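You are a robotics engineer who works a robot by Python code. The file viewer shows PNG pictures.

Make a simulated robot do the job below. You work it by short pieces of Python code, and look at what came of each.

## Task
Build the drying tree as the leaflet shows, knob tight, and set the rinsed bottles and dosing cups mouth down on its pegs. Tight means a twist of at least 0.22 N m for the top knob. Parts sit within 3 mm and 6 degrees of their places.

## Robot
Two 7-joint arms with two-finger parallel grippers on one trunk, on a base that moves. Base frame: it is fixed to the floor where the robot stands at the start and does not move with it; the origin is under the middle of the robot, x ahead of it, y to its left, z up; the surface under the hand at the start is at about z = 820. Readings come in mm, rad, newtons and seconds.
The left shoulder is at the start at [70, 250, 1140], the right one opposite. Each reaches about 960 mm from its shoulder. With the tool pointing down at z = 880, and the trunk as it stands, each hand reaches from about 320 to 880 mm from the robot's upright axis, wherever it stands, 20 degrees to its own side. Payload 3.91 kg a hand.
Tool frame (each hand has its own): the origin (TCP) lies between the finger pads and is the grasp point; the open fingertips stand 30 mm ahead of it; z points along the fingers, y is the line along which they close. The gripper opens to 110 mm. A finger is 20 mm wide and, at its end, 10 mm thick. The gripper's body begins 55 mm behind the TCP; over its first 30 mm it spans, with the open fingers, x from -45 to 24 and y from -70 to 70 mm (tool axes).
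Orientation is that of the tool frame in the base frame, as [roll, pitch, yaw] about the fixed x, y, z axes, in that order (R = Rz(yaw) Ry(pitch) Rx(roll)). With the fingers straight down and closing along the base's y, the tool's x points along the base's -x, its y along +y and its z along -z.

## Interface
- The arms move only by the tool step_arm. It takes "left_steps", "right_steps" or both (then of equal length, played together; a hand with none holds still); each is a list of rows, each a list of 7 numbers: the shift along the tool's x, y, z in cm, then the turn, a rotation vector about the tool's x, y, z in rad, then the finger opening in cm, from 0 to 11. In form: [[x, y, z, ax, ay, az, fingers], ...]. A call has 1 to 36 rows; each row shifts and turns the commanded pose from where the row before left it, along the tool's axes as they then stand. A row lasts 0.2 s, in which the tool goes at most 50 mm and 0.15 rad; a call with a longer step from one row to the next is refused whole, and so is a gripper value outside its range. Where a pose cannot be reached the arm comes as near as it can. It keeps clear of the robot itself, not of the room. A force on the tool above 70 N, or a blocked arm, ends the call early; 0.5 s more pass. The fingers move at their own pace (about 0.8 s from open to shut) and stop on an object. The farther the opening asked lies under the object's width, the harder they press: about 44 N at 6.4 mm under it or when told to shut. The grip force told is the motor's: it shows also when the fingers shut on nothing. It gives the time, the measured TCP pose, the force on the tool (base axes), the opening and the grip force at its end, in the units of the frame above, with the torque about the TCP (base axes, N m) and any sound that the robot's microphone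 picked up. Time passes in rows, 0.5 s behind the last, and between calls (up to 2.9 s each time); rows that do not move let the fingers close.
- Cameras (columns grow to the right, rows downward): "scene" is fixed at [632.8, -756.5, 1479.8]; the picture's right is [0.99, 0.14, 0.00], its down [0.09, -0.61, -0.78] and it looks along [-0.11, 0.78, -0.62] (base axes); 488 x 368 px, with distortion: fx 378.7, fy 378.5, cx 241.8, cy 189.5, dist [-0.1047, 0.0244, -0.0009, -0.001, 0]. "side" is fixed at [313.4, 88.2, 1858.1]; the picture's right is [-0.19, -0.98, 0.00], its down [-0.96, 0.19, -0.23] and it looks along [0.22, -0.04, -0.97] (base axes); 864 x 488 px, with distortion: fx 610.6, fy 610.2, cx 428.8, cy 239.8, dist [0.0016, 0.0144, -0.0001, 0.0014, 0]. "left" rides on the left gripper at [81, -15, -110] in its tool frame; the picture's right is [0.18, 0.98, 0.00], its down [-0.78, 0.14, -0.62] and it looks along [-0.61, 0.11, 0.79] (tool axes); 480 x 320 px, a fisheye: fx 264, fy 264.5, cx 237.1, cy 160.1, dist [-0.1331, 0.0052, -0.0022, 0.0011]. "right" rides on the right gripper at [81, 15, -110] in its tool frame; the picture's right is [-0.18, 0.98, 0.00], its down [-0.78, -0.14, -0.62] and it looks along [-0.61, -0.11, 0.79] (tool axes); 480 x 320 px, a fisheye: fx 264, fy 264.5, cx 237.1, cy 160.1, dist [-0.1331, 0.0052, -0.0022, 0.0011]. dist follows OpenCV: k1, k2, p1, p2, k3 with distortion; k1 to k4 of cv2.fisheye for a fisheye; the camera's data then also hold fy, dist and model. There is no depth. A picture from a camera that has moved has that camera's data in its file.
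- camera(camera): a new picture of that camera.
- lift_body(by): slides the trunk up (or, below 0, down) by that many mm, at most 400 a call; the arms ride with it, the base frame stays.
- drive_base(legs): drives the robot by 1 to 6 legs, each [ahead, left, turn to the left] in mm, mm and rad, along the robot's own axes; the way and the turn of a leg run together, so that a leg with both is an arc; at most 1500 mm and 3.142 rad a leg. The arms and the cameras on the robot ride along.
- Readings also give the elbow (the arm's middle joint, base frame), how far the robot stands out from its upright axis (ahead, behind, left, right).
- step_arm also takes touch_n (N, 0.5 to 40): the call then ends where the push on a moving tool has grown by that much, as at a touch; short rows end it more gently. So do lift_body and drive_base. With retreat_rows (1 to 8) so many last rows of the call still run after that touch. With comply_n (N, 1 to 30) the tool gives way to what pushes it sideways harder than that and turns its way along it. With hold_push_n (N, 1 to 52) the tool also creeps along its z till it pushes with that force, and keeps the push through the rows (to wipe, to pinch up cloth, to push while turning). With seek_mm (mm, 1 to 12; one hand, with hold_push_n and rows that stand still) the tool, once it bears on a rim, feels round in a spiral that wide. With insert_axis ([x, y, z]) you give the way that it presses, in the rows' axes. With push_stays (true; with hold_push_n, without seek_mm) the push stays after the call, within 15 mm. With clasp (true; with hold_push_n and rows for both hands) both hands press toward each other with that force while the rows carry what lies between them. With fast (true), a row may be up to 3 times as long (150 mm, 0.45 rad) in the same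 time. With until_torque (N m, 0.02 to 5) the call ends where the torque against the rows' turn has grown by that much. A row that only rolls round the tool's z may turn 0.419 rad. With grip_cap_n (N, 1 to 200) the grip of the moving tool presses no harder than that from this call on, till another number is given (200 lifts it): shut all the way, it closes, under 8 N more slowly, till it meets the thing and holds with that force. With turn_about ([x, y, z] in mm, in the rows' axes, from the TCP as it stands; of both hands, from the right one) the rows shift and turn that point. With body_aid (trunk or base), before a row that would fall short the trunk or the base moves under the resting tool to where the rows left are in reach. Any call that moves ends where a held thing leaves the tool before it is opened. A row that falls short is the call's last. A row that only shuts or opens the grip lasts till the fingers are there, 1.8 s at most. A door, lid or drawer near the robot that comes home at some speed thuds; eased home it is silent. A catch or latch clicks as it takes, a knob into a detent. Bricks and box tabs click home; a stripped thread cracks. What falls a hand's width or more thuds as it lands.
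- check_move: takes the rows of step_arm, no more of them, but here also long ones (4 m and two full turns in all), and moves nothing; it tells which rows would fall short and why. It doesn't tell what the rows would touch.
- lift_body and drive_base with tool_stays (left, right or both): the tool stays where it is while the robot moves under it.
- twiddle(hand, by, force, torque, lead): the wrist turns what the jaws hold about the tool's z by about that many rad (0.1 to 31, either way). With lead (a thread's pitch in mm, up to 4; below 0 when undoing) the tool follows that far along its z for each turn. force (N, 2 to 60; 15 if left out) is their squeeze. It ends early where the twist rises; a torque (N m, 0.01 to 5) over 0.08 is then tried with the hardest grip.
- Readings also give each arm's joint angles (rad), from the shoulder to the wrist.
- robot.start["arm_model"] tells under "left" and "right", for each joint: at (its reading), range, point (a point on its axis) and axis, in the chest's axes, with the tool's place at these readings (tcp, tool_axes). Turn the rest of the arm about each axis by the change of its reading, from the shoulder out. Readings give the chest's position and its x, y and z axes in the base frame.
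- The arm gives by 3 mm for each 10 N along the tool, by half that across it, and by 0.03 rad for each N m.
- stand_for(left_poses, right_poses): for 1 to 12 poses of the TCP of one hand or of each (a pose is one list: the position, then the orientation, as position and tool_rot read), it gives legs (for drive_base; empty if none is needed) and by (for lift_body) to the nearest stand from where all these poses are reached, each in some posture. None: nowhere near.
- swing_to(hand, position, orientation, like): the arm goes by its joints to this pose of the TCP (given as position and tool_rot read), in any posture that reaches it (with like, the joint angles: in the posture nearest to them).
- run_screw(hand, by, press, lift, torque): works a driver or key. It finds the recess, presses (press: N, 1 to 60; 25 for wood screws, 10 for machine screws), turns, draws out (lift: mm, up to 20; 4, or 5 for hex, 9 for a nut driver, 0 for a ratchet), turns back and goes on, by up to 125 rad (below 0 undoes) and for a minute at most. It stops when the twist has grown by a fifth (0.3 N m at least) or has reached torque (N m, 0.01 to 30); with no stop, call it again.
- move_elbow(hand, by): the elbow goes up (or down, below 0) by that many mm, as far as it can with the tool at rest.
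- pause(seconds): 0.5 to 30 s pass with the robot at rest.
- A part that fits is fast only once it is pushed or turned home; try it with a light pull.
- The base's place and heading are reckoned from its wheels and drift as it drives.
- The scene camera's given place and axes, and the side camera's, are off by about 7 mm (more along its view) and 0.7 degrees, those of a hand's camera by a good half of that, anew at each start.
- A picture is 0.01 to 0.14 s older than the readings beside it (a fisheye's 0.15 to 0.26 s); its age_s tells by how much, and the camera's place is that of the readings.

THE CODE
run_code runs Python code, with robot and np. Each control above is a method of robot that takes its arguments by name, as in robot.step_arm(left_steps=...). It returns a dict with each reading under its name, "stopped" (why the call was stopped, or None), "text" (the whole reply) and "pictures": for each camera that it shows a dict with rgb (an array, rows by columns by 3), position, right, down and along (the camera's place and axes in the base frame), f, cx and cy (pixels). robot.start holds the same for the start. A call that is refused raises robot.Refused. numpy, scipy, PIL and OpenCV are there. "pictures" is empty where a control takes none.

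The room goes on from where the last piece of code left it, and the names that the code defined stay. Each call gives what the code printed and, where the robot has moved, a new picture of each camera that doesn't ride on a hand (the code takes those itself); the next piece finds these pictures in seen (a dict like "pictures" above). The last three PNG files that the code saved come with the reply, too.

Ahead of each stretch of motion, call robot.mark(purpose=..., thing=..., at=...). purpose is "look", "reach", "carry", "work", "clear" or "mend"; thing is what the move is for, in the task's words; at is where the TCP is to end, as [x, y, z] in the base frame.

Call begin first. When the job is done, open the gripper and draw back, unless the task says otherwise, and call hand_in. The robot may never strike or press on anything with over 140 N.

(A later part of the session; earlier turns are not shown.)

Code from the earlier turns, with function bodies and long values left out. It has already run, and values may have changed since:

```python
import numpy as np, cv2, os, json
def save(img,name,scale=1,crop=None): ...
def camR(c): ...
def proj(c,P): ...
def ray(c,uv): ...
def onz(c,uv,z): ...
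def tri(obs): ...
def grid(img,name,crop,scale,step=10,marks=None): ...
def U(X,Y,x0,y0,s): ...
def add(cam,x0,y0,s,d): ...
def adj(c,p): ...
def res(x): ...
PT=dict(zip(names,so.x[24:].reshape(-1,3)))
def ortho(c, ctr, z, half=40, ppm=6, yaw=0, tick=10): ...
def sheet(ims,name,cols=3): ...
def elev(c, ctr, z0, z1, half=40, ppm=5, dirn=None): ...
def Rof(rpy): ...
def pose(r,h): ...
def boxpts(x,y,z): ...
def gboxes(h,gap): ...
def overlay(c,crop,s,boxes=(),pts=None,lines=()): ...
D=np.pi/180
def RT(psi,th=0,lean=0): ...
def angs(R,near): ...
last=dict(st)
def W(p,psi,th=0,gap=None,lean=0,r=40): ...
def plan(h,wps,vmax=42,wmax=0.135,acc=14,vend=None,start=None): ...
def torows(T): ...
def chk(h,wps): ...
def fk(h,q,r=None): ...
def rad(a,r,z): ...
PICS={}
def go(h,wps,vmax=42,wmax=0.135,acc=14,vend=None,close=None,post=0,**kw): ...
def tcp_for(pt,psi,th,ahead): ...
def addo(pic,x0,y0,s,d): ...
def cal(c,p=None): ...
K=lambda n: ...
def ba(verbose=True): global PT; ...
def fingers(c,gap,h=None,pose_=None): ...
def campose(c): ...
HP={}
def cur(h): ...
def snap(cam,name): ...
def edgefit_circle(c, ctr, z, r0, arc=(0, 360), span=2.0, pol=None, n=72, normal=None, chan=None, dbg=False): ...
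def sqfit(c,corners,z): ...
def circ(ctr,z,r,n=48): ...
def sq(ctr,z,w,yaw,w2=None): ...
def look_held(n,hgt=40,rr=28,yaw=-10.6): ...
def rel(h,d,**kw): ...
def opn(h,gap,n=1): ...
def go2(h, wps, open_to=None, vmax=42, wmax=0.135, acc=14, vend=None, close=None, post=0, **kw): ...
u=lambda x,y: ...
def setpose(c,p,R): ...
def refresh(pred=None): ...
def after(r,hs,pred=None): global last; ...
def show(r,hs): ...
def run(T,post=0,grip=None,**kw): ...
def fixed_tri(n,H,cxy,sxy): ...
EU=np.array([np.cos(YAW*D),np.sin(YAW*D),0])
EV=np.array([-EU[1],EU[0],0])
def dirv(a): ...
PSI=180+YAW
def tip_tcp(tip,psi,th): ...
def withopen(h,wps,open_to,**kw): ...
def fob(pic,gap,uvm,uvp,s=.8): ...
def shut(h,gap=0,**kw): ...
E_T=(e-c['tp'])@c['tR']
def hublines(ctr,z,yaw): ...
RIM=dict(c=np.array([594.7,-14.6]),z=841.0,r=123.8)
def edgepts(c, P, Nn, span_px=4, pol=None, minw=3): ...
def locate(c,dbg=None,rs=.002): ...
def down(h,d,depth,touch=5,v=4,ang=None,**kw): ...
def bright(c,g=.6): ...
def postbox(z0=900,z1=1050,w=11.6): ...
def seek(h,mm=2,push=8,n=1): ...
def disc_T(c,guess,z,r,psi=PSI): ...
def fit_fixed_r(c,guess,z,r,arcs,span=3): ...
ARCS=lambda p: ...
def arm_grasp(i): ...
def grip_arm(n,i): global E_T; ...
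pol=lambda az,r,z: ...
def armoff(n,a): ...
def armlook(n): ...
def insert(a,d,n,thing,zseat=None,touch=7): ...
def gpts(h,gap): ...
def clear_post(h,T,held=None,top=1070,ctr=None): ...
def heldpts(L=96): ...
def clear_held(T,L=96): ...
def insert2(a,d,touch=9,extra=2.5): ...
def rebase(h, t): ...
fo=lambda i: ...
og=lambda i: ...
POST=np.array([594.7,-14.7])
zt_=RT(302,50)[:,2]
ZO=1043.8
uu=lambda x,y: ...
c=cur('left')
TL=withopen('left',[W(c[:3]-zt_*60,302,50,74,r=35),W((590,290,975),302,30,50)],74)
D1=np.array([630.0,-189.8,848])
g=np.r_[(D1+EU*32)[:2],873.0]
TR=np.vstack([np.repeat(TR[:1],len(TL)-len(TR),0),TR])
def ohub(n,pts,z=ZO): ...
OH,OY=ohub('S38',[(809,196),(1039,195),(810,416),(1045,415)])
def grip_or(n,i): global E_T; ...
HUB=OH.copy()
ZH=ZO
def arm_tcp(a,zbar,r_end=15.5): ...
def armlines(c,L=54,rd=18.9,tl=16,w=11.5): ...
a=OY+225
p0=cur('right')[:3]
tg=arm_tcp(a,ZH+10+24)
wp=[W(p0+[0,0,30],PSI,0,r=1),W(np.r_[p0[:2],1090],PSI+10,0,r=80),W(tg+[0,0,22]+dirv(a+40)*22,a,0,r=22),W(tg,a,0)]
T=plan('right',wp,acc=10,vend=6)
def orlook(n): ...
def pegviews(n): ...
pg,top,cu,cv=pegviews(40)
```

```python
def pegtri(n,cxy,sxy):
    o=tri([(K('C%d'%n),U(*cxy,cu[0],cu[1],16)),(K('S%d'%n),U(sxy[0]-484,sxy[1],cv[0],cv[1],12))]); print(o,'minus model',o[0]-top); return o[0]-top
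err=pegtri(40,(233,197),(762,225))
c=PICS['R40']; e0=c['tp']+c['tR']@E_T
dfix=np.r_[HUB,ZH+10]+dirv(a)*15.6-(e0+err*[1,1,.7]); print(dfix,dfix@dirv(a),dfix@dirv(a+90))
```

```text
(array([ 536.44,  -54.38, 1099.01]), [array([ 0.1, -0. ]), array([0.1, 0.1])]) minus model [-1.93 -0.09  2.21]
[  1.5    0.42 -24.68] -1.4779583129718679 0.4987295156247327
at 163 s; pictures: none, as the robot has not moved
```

```python
B,ln=armlines(PICS['R40']); ln=[circ(HUB,ZH,30.7),circ(HUB,ZH-25,30.7)]+hublines(HUB,ZH,OY+45)[1:]+[circ(HUB,ZH+10,12.3),circ(POST,1069.5,3),circ(POST,1054,4)]
sheet([overlay(bright(K('R40'),.7),(222,95,302,190),10),overlay(bright(K('R40'),.7),(222,95,302,190),10,boxes=B[:1],lines=ln)],'a.png',2)
B,l2=armlines(PICS['R40'])
sheet([overlay(bright(K('C40'),.6),(245,115,292,155),18),overlay(bright(K('C40'),.6),(245,115,292,155),18,boxes=B,lines=ln[:6])],'b.png',2)
```

```text
at 163 s; pictures: a.png, b.png
```

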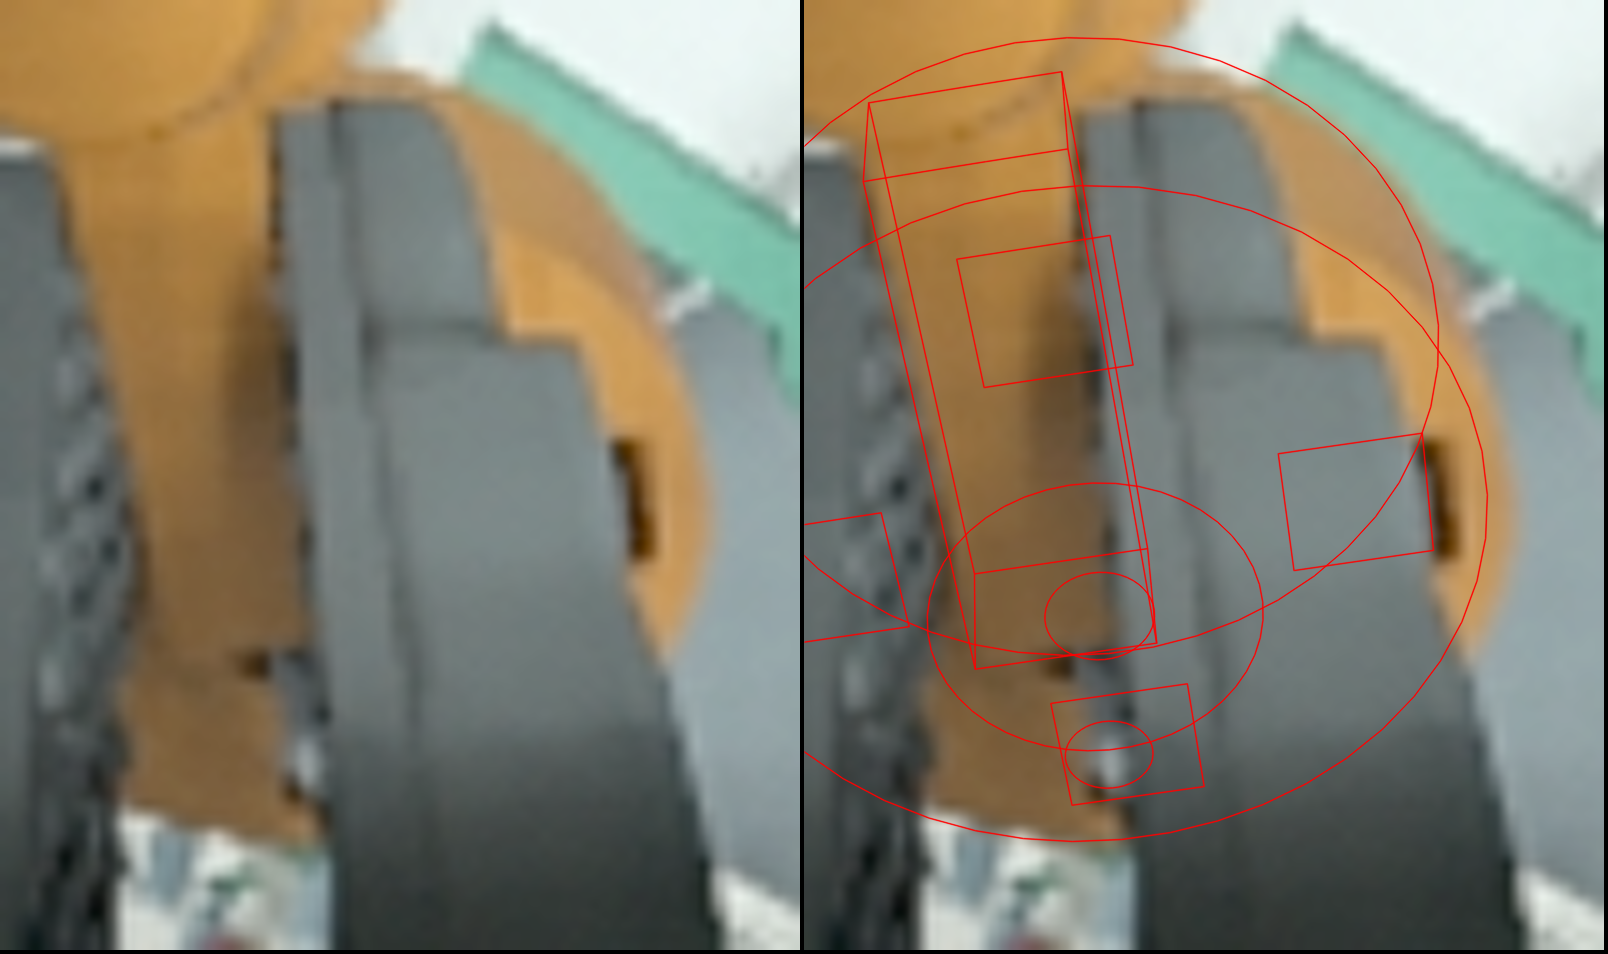

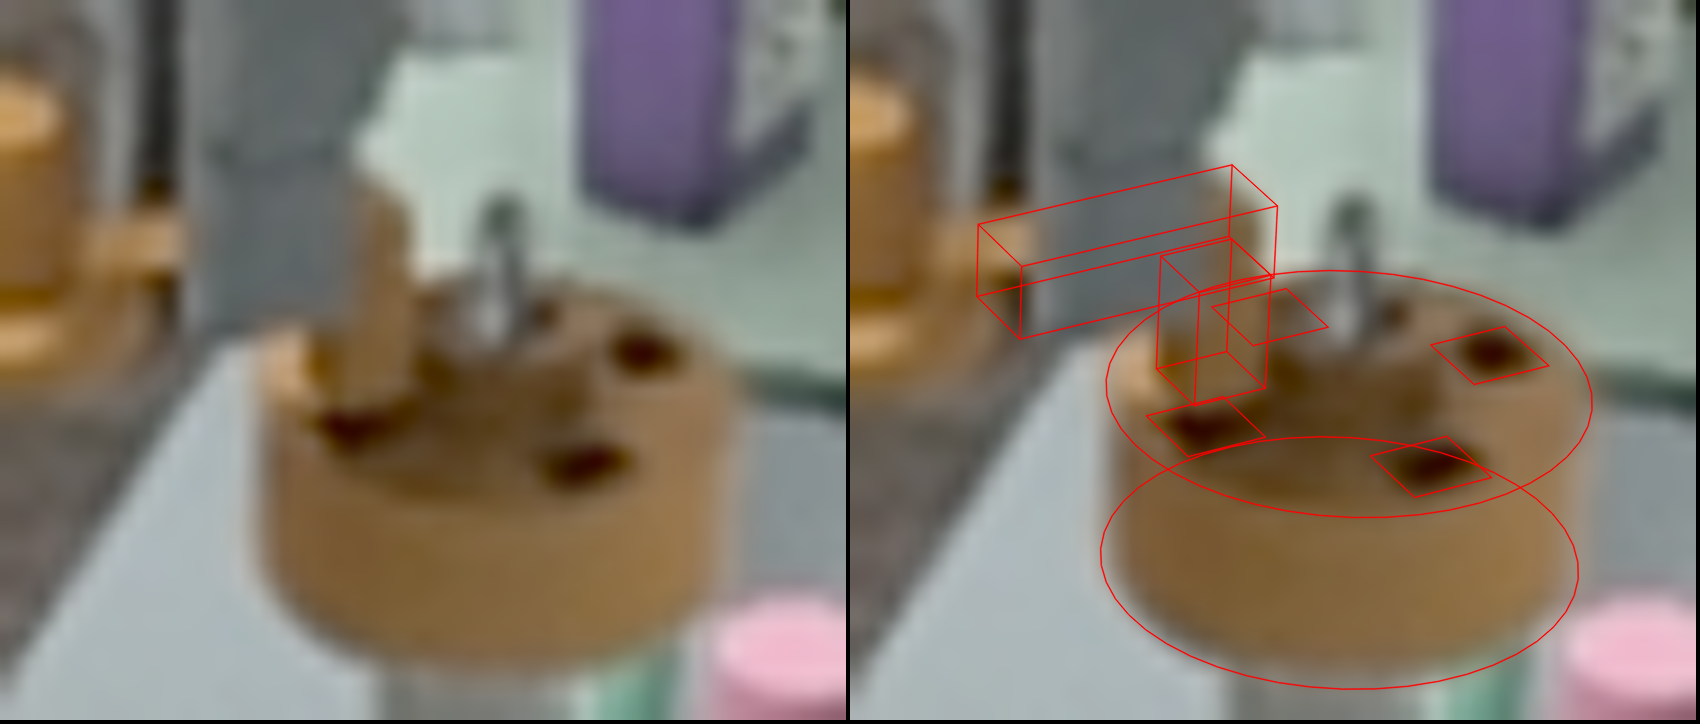

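```python
pts=[PT[k] for k in('cA','cB','cC','cD','knob','b1','b2','b3','gb','o2','o3','lbl')]
save(overlay(K('R40'),(0,0,480,240),4,pts=pts,lines=[circ(RIM['c'],841,123.8)]),'a.png')
print(last['right_tool_rot'],PICS['R40'].get('raw')[0],angs(PICS['R40']['raw'][1],[214,0,0]))
```

```text
[-3.141, -0.006, -2.543] [ 563.91  -37.45 1098.8 ] [214.29   0.14  -0.04]
at 163 s; pictures: a.png
```

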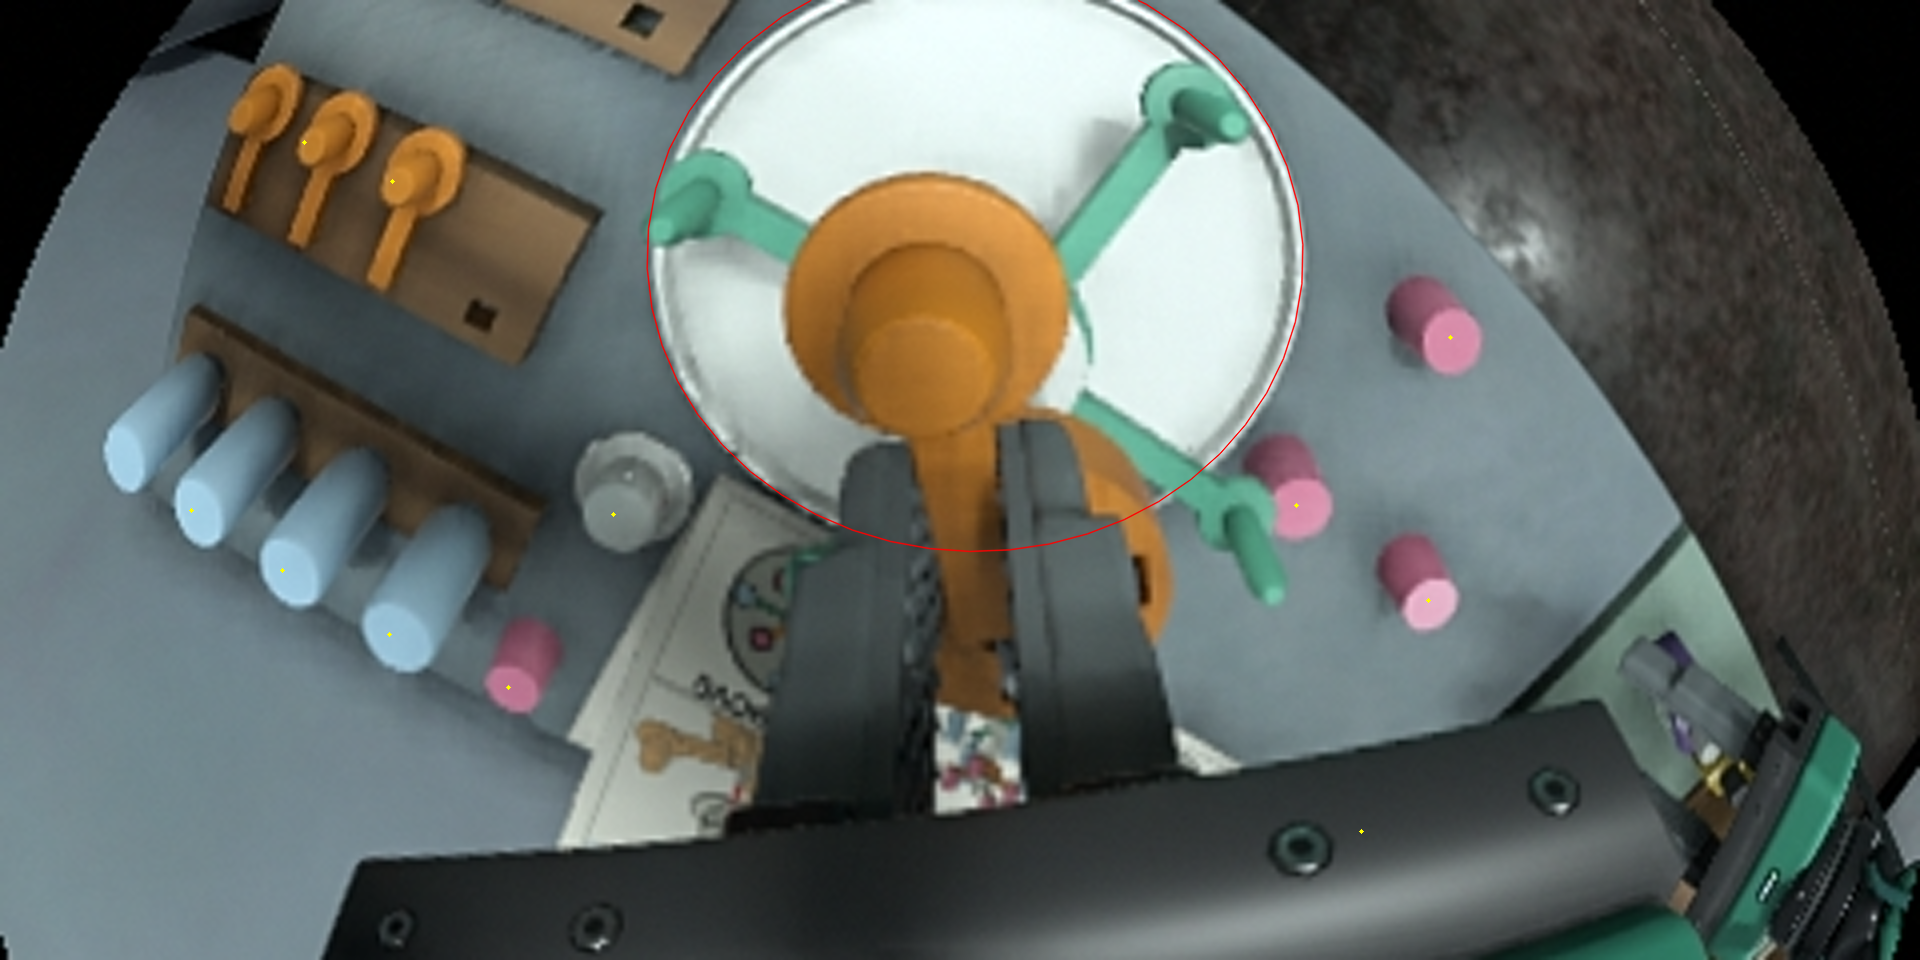

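```python
old=PICS['R40']; pr={h:(HP[h]['tp'],HP[h]['tR']) for h in HP}
c=dict(robot.camera(camera='right')['pictures']['right']); print(c['age_s'],old['age_s'],c['position'],np.abs(c['rgb'].astype(int)-old['rgb']).mean())
o=dict(old); o['rgb']=c['rgb']; PICS['R40b']=o
x=locate(K('R40b'))
sheet([overlay(bright(K('R40b'),.7),(222,95,302,190),10,boxes=B[:1],lines=ln)],'a.png',1)
```

```text
0.255 0.255 [ 488.8  -70.6 1209. ] 3.8220203993055555
locate [-2.16 -3.03  2.48] [ 0.01  0.04 -0.  ] n 134 med 0.18071030575528493
at 163 s; pictures: a.png
```

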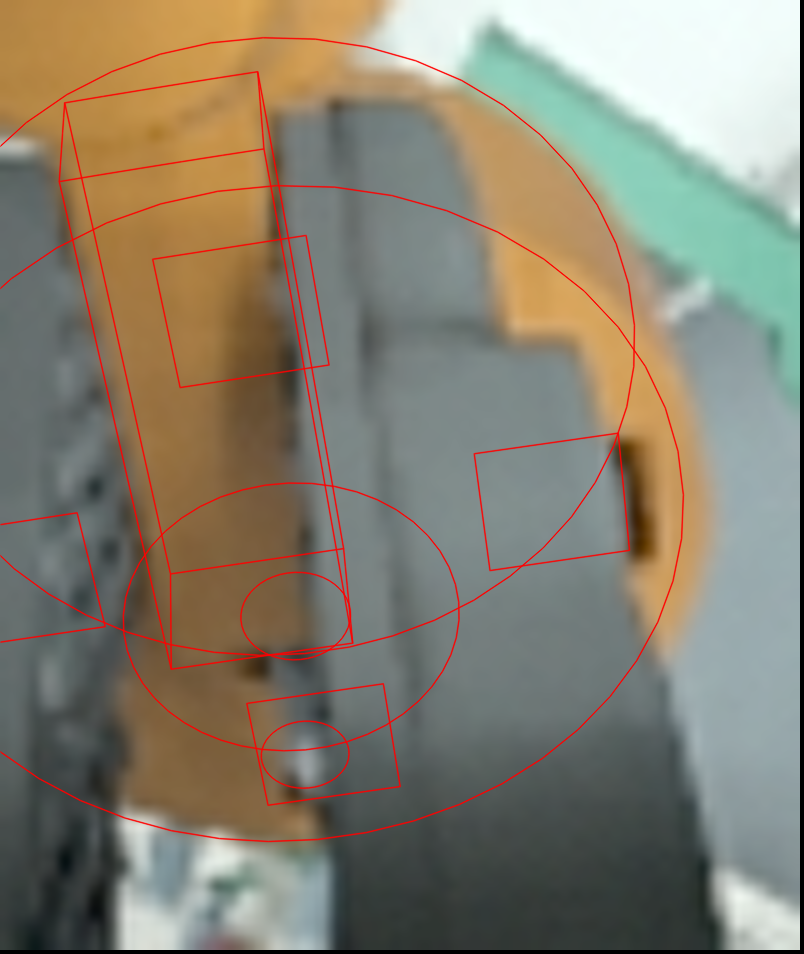

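```python
def rest(s=0.5,h='right'):
    r=robot.pause(seconds=s); return after(r,[h],{k:(HP[k]['tp'],HP[k]['tR']) for k in HP})
rest()
orlook(41); d=armoff(41,a)
B,_=armlines(PICS['R41'])
sheet([overlay(bright(K('R41'),.7),(222,95,302,190),10,boxes=B[:1],lines=ln)],'b.png',1)
```

```text
right p [ 563.73  -37.4  1099.42] (read [562.3, -36.4, 1098.2] ) ang [214.31   0.06  -0.05] gap 10.7 grip 43.9 F [0.8, 0.4, -0.8] T [-0.01, -0.01, -0.01] q [ 1.78  0.39 -1.46  1.65 -1.36  1.74 -2.45] elb [437.5, -382.3, 1224.8]
t 163.3 []
bar end [ 583.13  -24.14 1076.73] radius 15.496516703333082
locate [-1.69  0.87 -0.55] [0.03 0.02 0.  ] n 130 med 0.02718037446648072
to go [  1.26  -0.12 -22.37] radial -0.976377342286044 tang 0.8096860969537459
at 163 s; pictures: scene, side, a.png, b.png
```

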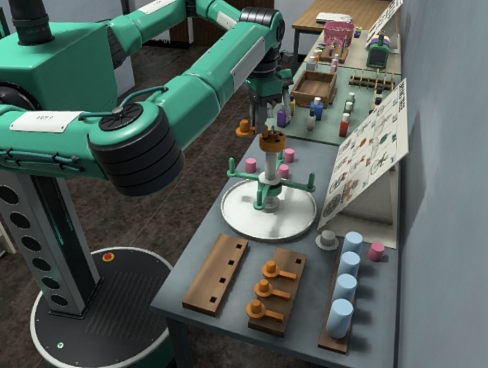

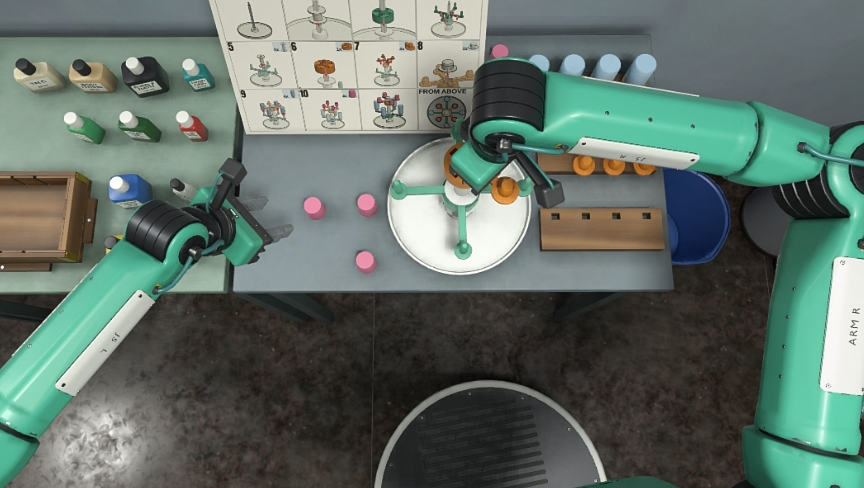

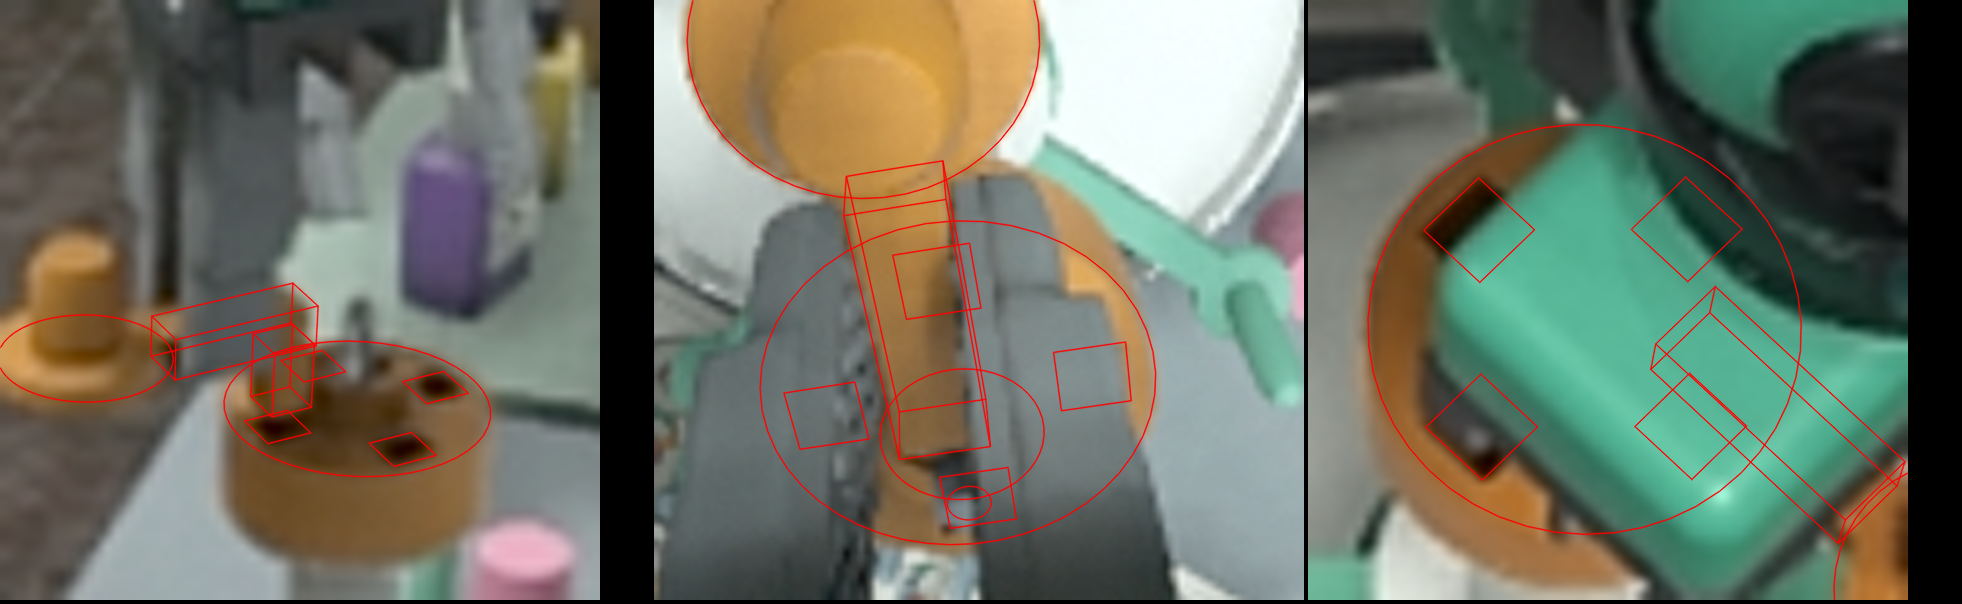

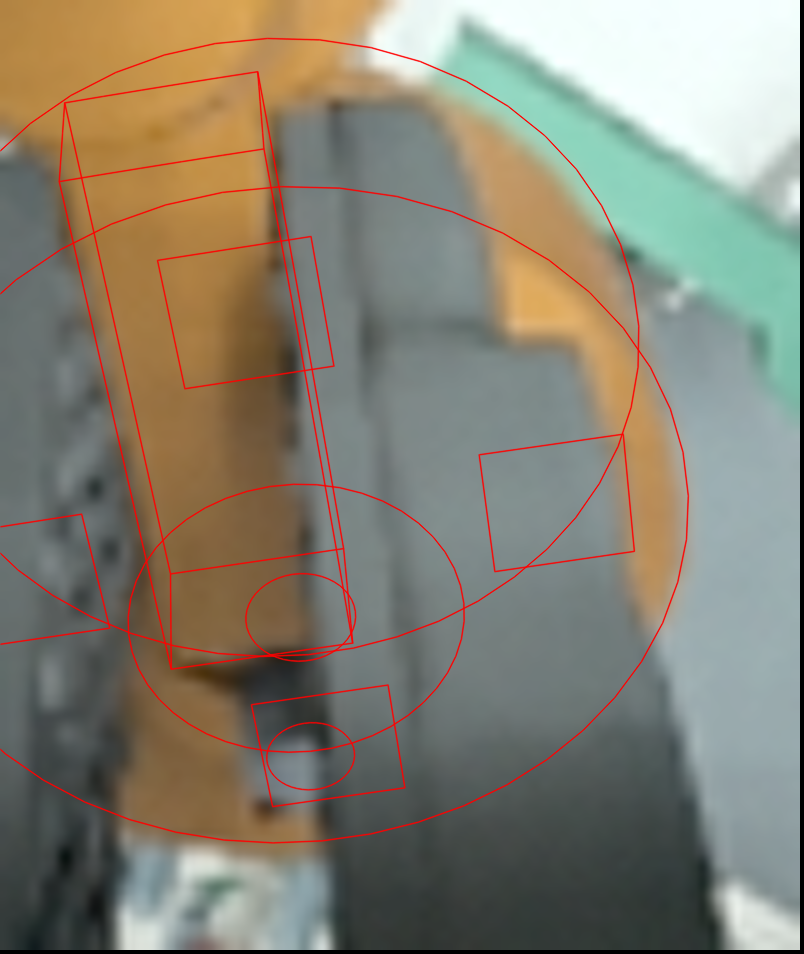

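```python
left=insert2(a,np.array([1.35,0.1,-23.2]),extra=2.0)
orlook(42)
```

```text
rows 11
right p [ 564.66  -36.72 1074.71] (read [562.1, -37.4, 1074.2] ) ang [214.36  -0.02  -0.08] gap 10.7 grip 43.7 F [-2.5, 0.1, 4.6] T [0.06, 0.05, 0.04] q [ 1.75  0.39 -1.48  1.67 -1.39  1.71 -2.44] elb [441.7, -388.5, 1210.6]
t 165.8 []
 err [-0.42  0.58  0.49 -0.05 -0.02 -0.08]
left to seat -1.5053507531195471
bar end [ 584.07  -23.42 1052.05] radius 14.315114006046977
at 166 s; pictures: scene, side, a.png
```

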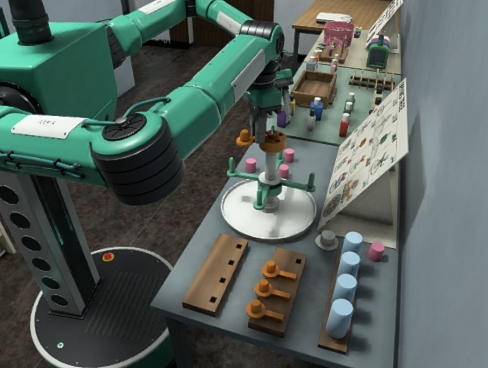

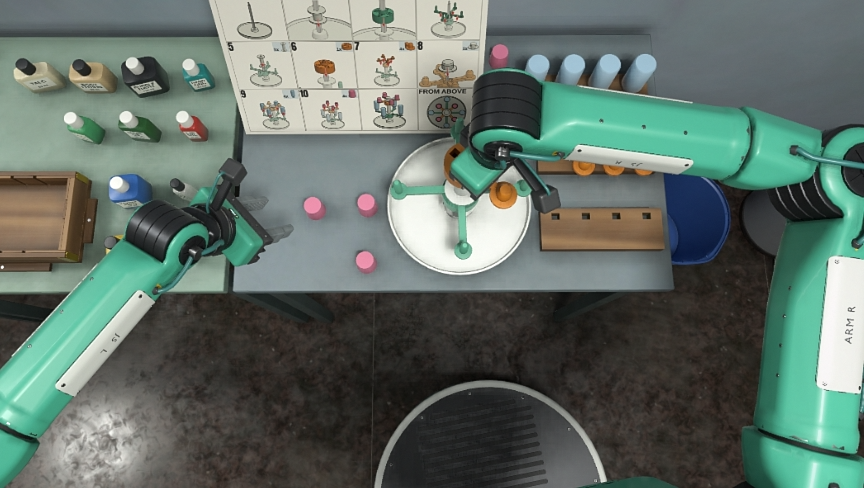

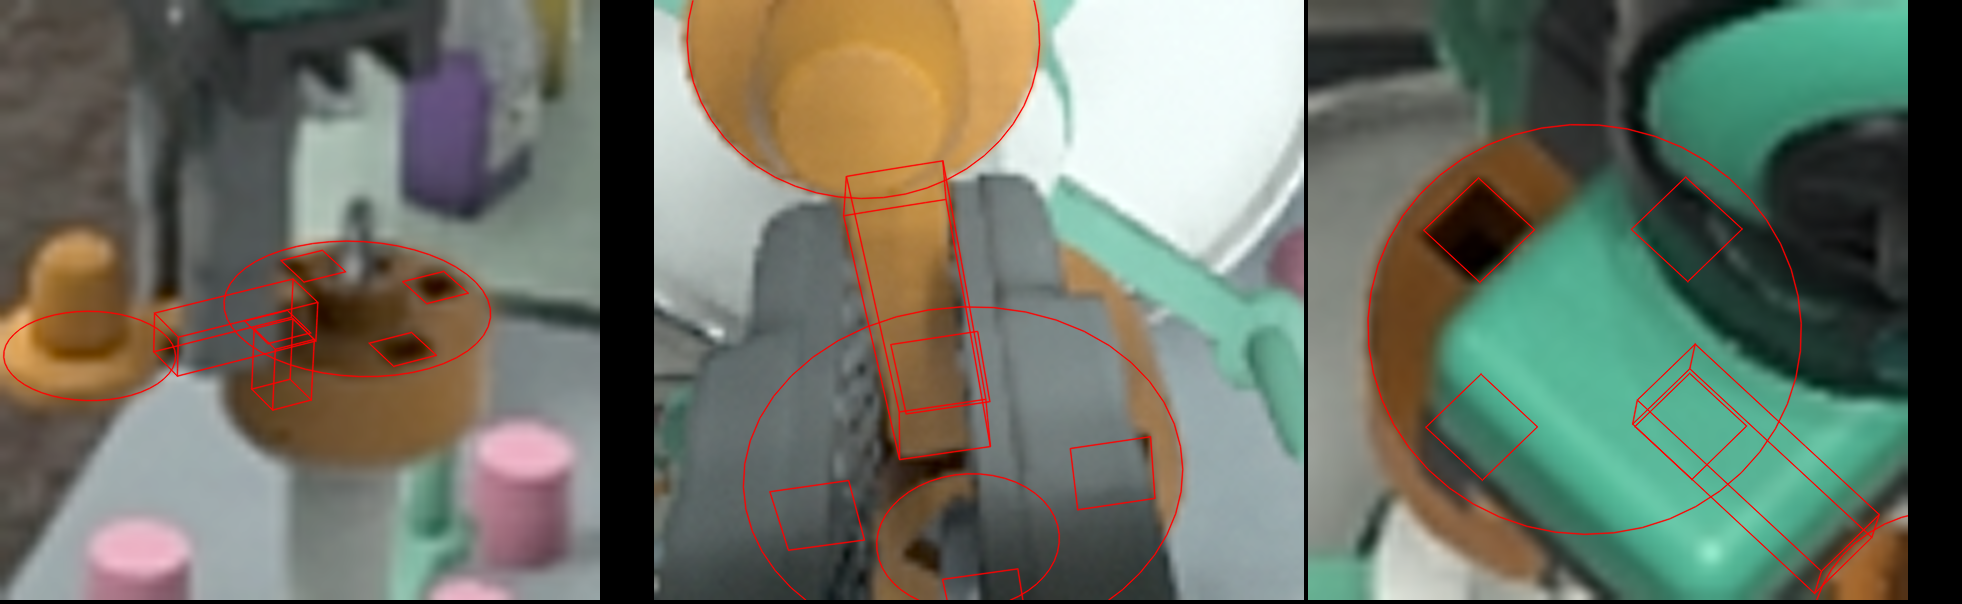

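```python
def fetch_orange(i,n,a):
    c=cur('right'); dd=D1-EV*52.1*(i-1); g=np.r_[(dd+EU*32.5)[:2],873.0]
    robot.mark(purpose='reach',thing='orange arm %d'%i,at=list(g))
    mid=np.r_[HUB,0]+(g-np.r_[HUB,0])*.5; mid[2]=1125
    wp=[W(np.r_[c[:2],1128],a,0,27,r=25),W(mid,a+(PSI-a)*.45,0,27,r=60),W(g+[0,0,110],PSI,0,27,r=60),W(g+[0,0,9],PSI,0,27)]
    T=withopen('right',wp,27,vend=6,wmax=.145); print(len(T))
    run(dict(right=T),post=1)
    c=snap('right','R%d'%n); snap('side','S%d'%n); snap('scene','C%d'%n)
    d=fit_fixed_r(K('R%d'%n),dd,848,18.9,ARCS(PSI)); print(d,dd); assert d[1]<.6 and np.linalg.norm(d[0]-dd)<4
    g=np.r_[(d[0]+EU*32.3)[:2],873.0]
    go('right',[W(g,PSI,0,27)],vmax=6)
    grip_or(n+1,i)
    sheet([overlay(K('R%d'%(n+1)),(170,30,330,190),4),overlay(K('S%d'%n),(420,120,520,220),6)],'a.png',2)
rebase('right',[564.9,-37.0,1074.0,a,0,0])
fetch_orange(2,43,a)
```

```text
17
rows 17
right p [ 652.23 -247.06  882.31] (read [651.9, -246.8, 880.9] ) ang [169.48  -0.    -0.  ] gap 26.9 grip 0.1 F [0.3, 0.2, -0.1] T [0.03, 0.02, 0.01] q [ 1.51  0.73 -1.65  1.54 -1.61  1.45 -2.14] elb [381.8, -499.4, 1117.6]
t 170.2 []
 err [-0.23 -0.11  0.31 -0.02 -0.   -0.  ]
(array([ 620.87, -240.92,  848.  ]), np.float64(0.20334422596538126), np.int64(60)) [ 620.51 -241.03  848.  ]
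rows 2
right p [ 652.71 -246.95  872.84] (read [652.0, -245.7, 871.8] ) ang [169.52   0.07  -0.03] gap 26.9 grip 0.0 F [0.3, -0.3, 0.4] T [-0.02, 0.02, -0.02] q [ 1.5   0.72 -1.66  1.53 -1.62  1.44 -2.15] elb [382.7, -498.8, 1114.2]
t 171.0 []
 err [ 0.08 -0.14 -0.16  0.02  0.07 -0.03]
right p [ 652.03 -246.73  873.23] (read [652.0, -245.8, 872.2] ) ang [169.57  -0.09  -0.05] gap 10.6 grip 43.6 F [-0.1, 0.7, 0.8] T [-0.01, -0.01, 0.04] q [ 1.5   0.73 -1.66  1.54 -1.62  1.44 -2.14] elb [381.1, -499.8, 1113.3]
t 171.5 []
disc (array([ 621.13, -240.08,  848.  ]), np.float64(0.24027580022668993), np.int64(60)) E_T [-22.37   0.87  22.47]
at 172 s; pictures: scene, side, a.png
```

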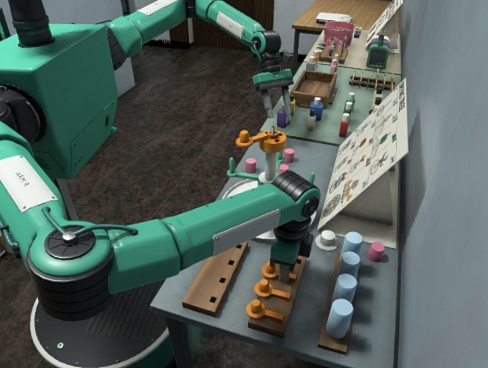

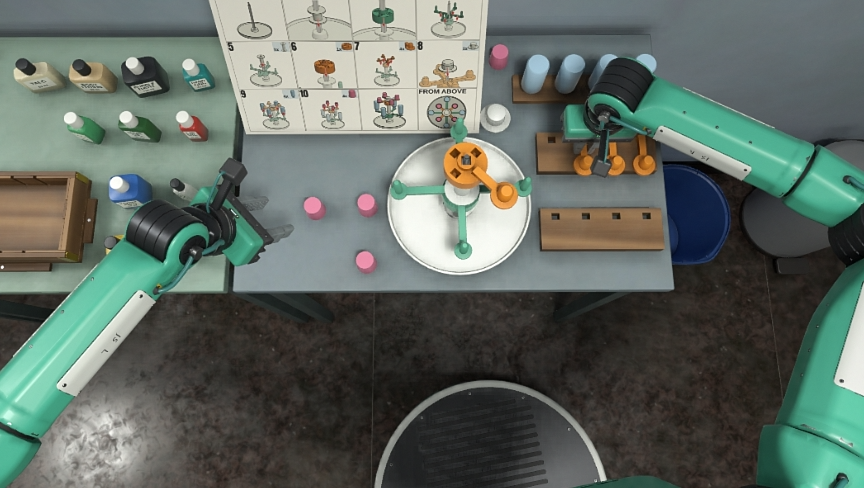

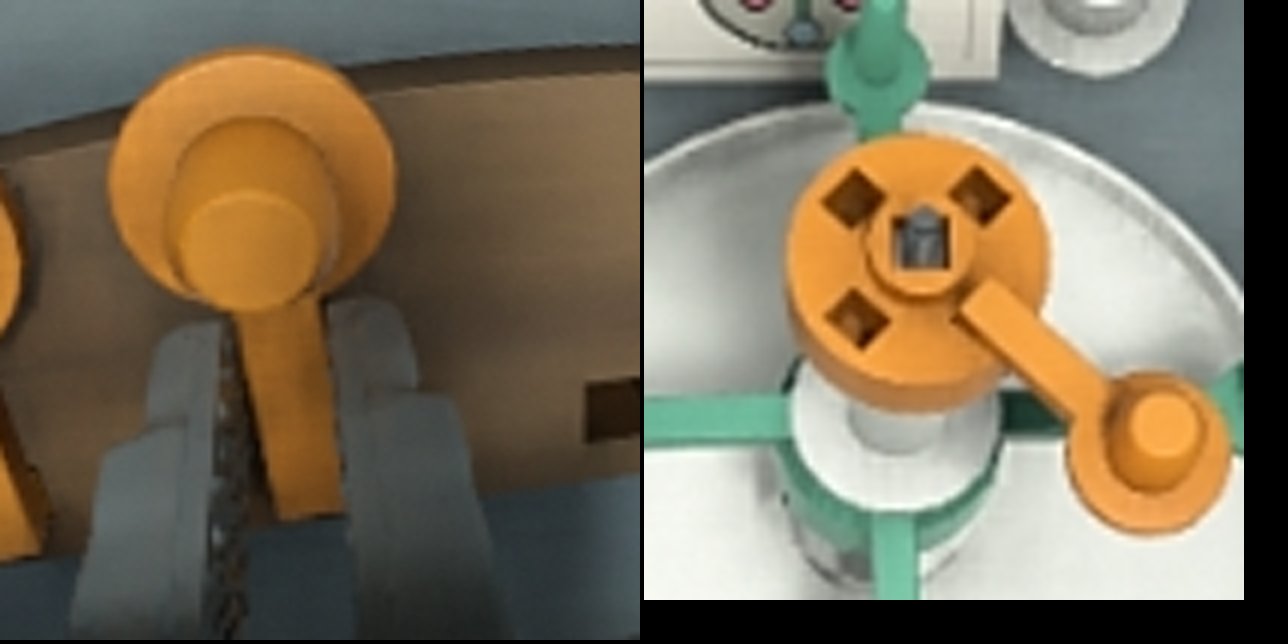

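```python
def carry_orange(i,n,a,**kw):
    p0=cur('right')[:3]; tg=arm_tcp(a,ZH+10+24)
    robot.mark(purpose='carry',thing='orange arm %d'%i,at=list(arm_tcp(a,ZH+10)))
    f=kw.pop('f',.25)
    wp=[W(p0+[0,0,30],PSI,0,r=1),W(np.r_[p0[:2],1136],PSI+(a-PSI)*f,0,r=90),W(np.r_[tg[:2],1136],a,0,r=25),W(tg,a,0)]
    t=chk('right',wp)['text']; print(t); assert t.startswith('every')
    T=plan('right',wp,acc=10,vend=6,wmax=kw.pop('wmax',.145)); print(len(T))
    run(dict(right=T),post=2,**kw)
    orlook(n); return armoff(n,a)
sk=onz(K('S43'),[U(x-644,y,420,120,6) for x,y in((854,197),(979,195),(858,319))],ZO)[:,:2]; print(sk,(sk[1]+sk[2])/2,np.arctan2(*(sk[2]-sk[1])[::-1])/D)
a=OY+135
d=carry_orange(2,45,a)
```

```text
[[612.53  -3.01]
 [607.53 -31.83]
 [582.88   1.95]] [595.2  -14.94] 126.11861445533903
every row is in reach
19
rows 20
right p [ 574.53   17.29 1100.23] (read [573.9, 17.5, 1098.5] ) ang [124.38  -0.1    0.02] gap 10.6 grip 43.7 F [0.0, -0.8, -0.2] T [-0.04, 0.0, 0.0] q [ 1.83  0.25 -1.53  1.52 -1.33  1.68 -0.88] elb [449.4, -332.4, 1247.7]
t 175.6 []
 err [ 0.53  0.72 -0.04 -0.03 -0.1   0.02]
bar end [ 587.18   -1.21 1077.79] radius 15.77934429480602
locate [0.24 0.13 0.46] [ 0.03 -0.05  0.  ] n 120 med 0.16163614770570256
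to go [ -0.74  -0.91 -24.45] radial -0.331690230090609 tang 1.1221270231205638
at 176 s; pictures: scene, side, a.png
```

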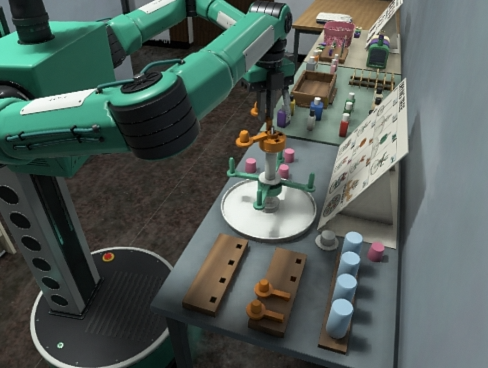

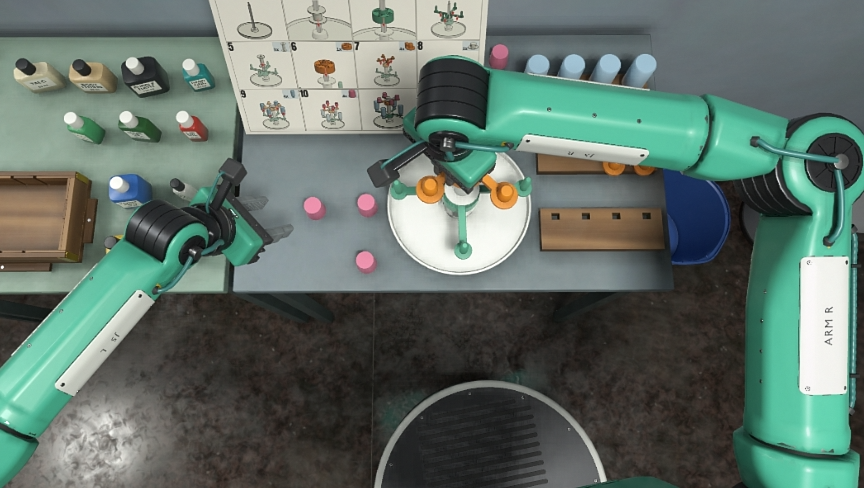

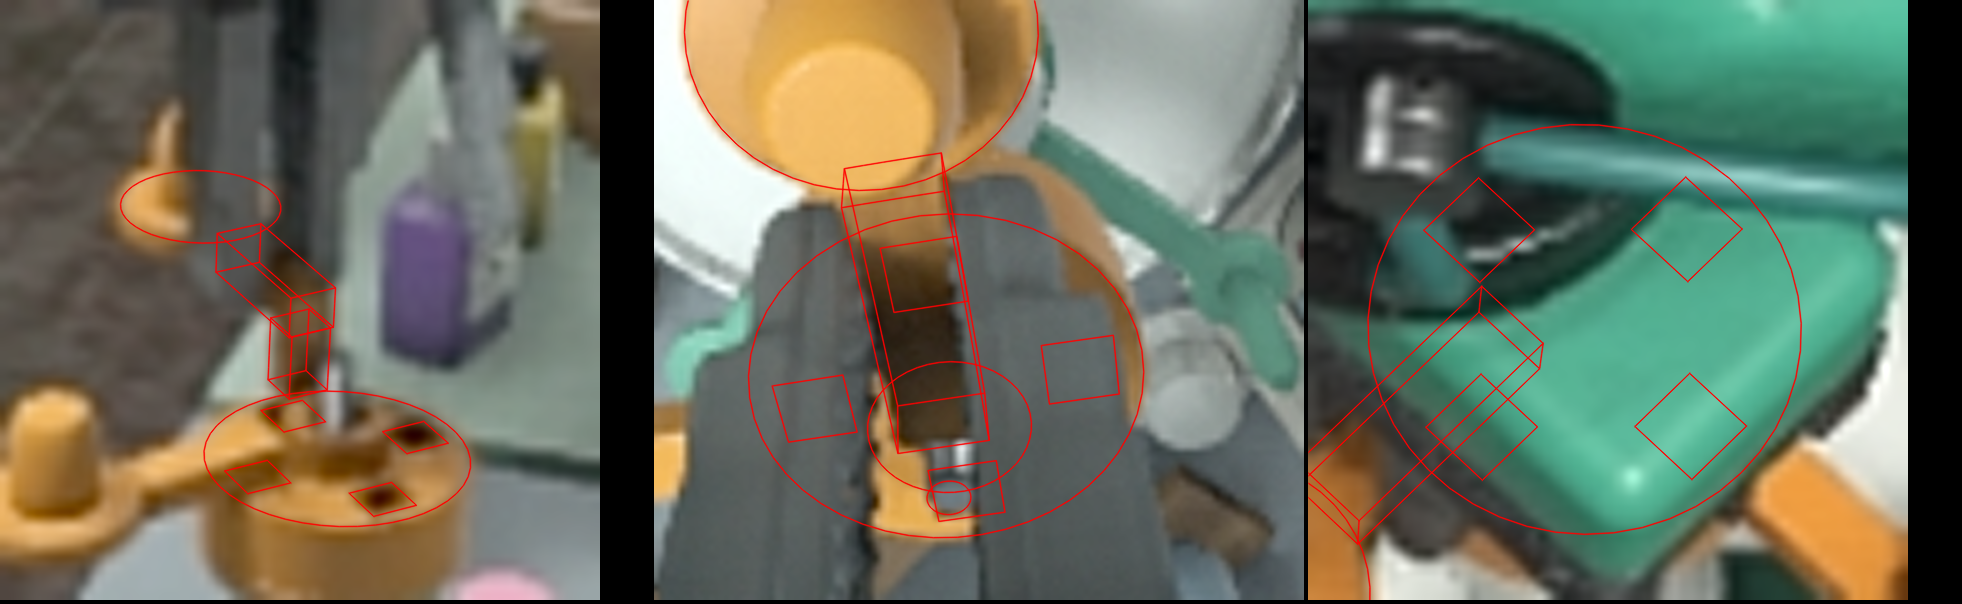

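```python
def inhand(n):
    c=K('R%d'%n); p=PICS['R%d'%n]; ps=angs(p['tR'],[a,0,0])[0]; e0=p['tp']+p['tR']@E_T; pg=e0+p['tR'][:,0]*54
    d=fit_fixed_r(c,pg,pg[2]-2.8,18.9,ARCS(ps)); o=(d[0]-p['tp'])@p['tR']; print(n,'disc in tool',o,d[1:]); return o
inhand(41); inhand(45)
sheet([overlay(bright(K('R%d'%n),.7),(190,35,280,175),6) for n in (41,45)],'a.png',2)
```

```text
41 disc in tool [30.65 -0.17 25.27] (np.float64(0.4226632175701888), np.int64(59))
45 disc in tool [31.17 -0.2  25.27] (np.float64(0.27503582916320907), np.int64(60))
at 176 s; pictures: a.png
```

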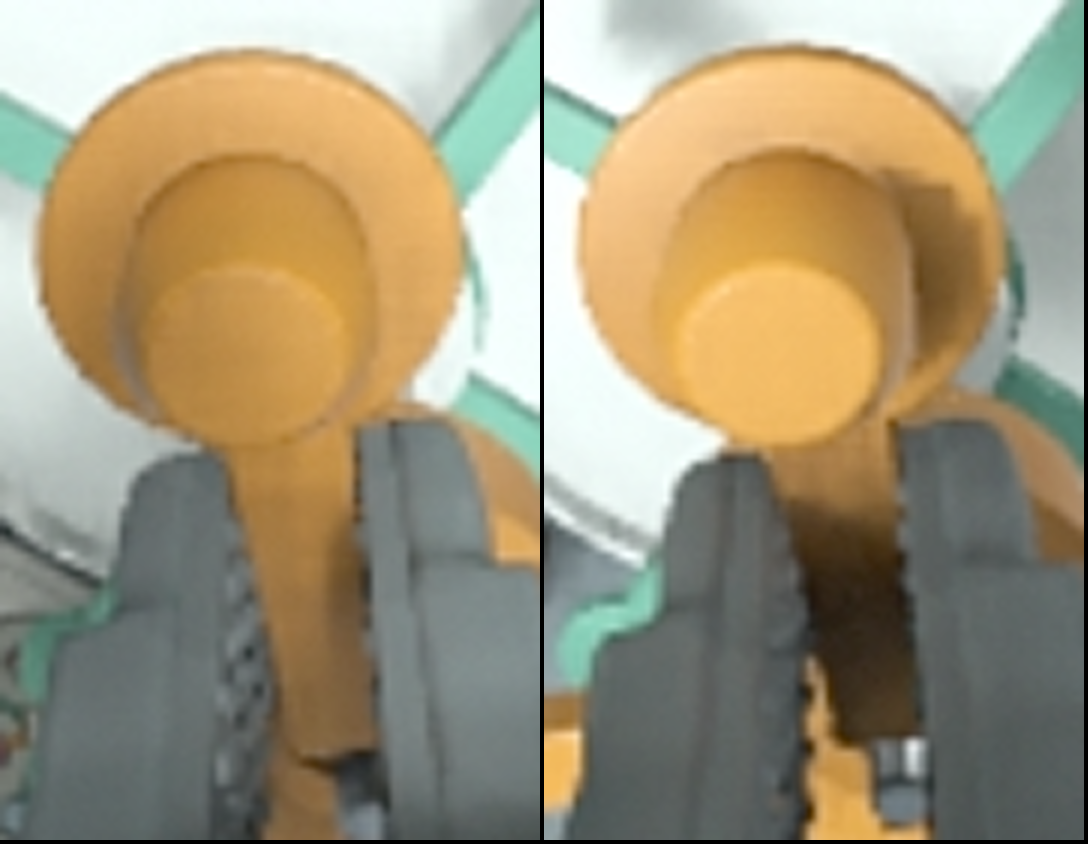

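```python
d=dirv(a)*-0.6+dirv(a+90)*2.4; d[2]=-24.3
a+=0.8
left=insert2(a,d,extra=1.5)
orlook(46)
```

```text
rows 11
right p [ 572.34   15.49 1075.18] (read [572.6, 16.7, 1074.9] ) ang [125.11  -0.05  -0.03] gap 10.6 grip 44.2 F [-1.3, 2.8, 5.2] T [-0.05, 0.0, 0.02] q [ 1.8   0.27 -1.55  1.55 -1.36  1.65 -0.88] elb [452.0, -335.4, 1233.3]
t 178.1 []
 err [-0.56  0.05  0.75 -0.1  -0.05 -0.03]
left to seat -0.7460588294563415
bar end [ 585.22   -2.82 1052.73] radius 15.625247106297788
at 178 s; pictures: scene, side, a.png
```

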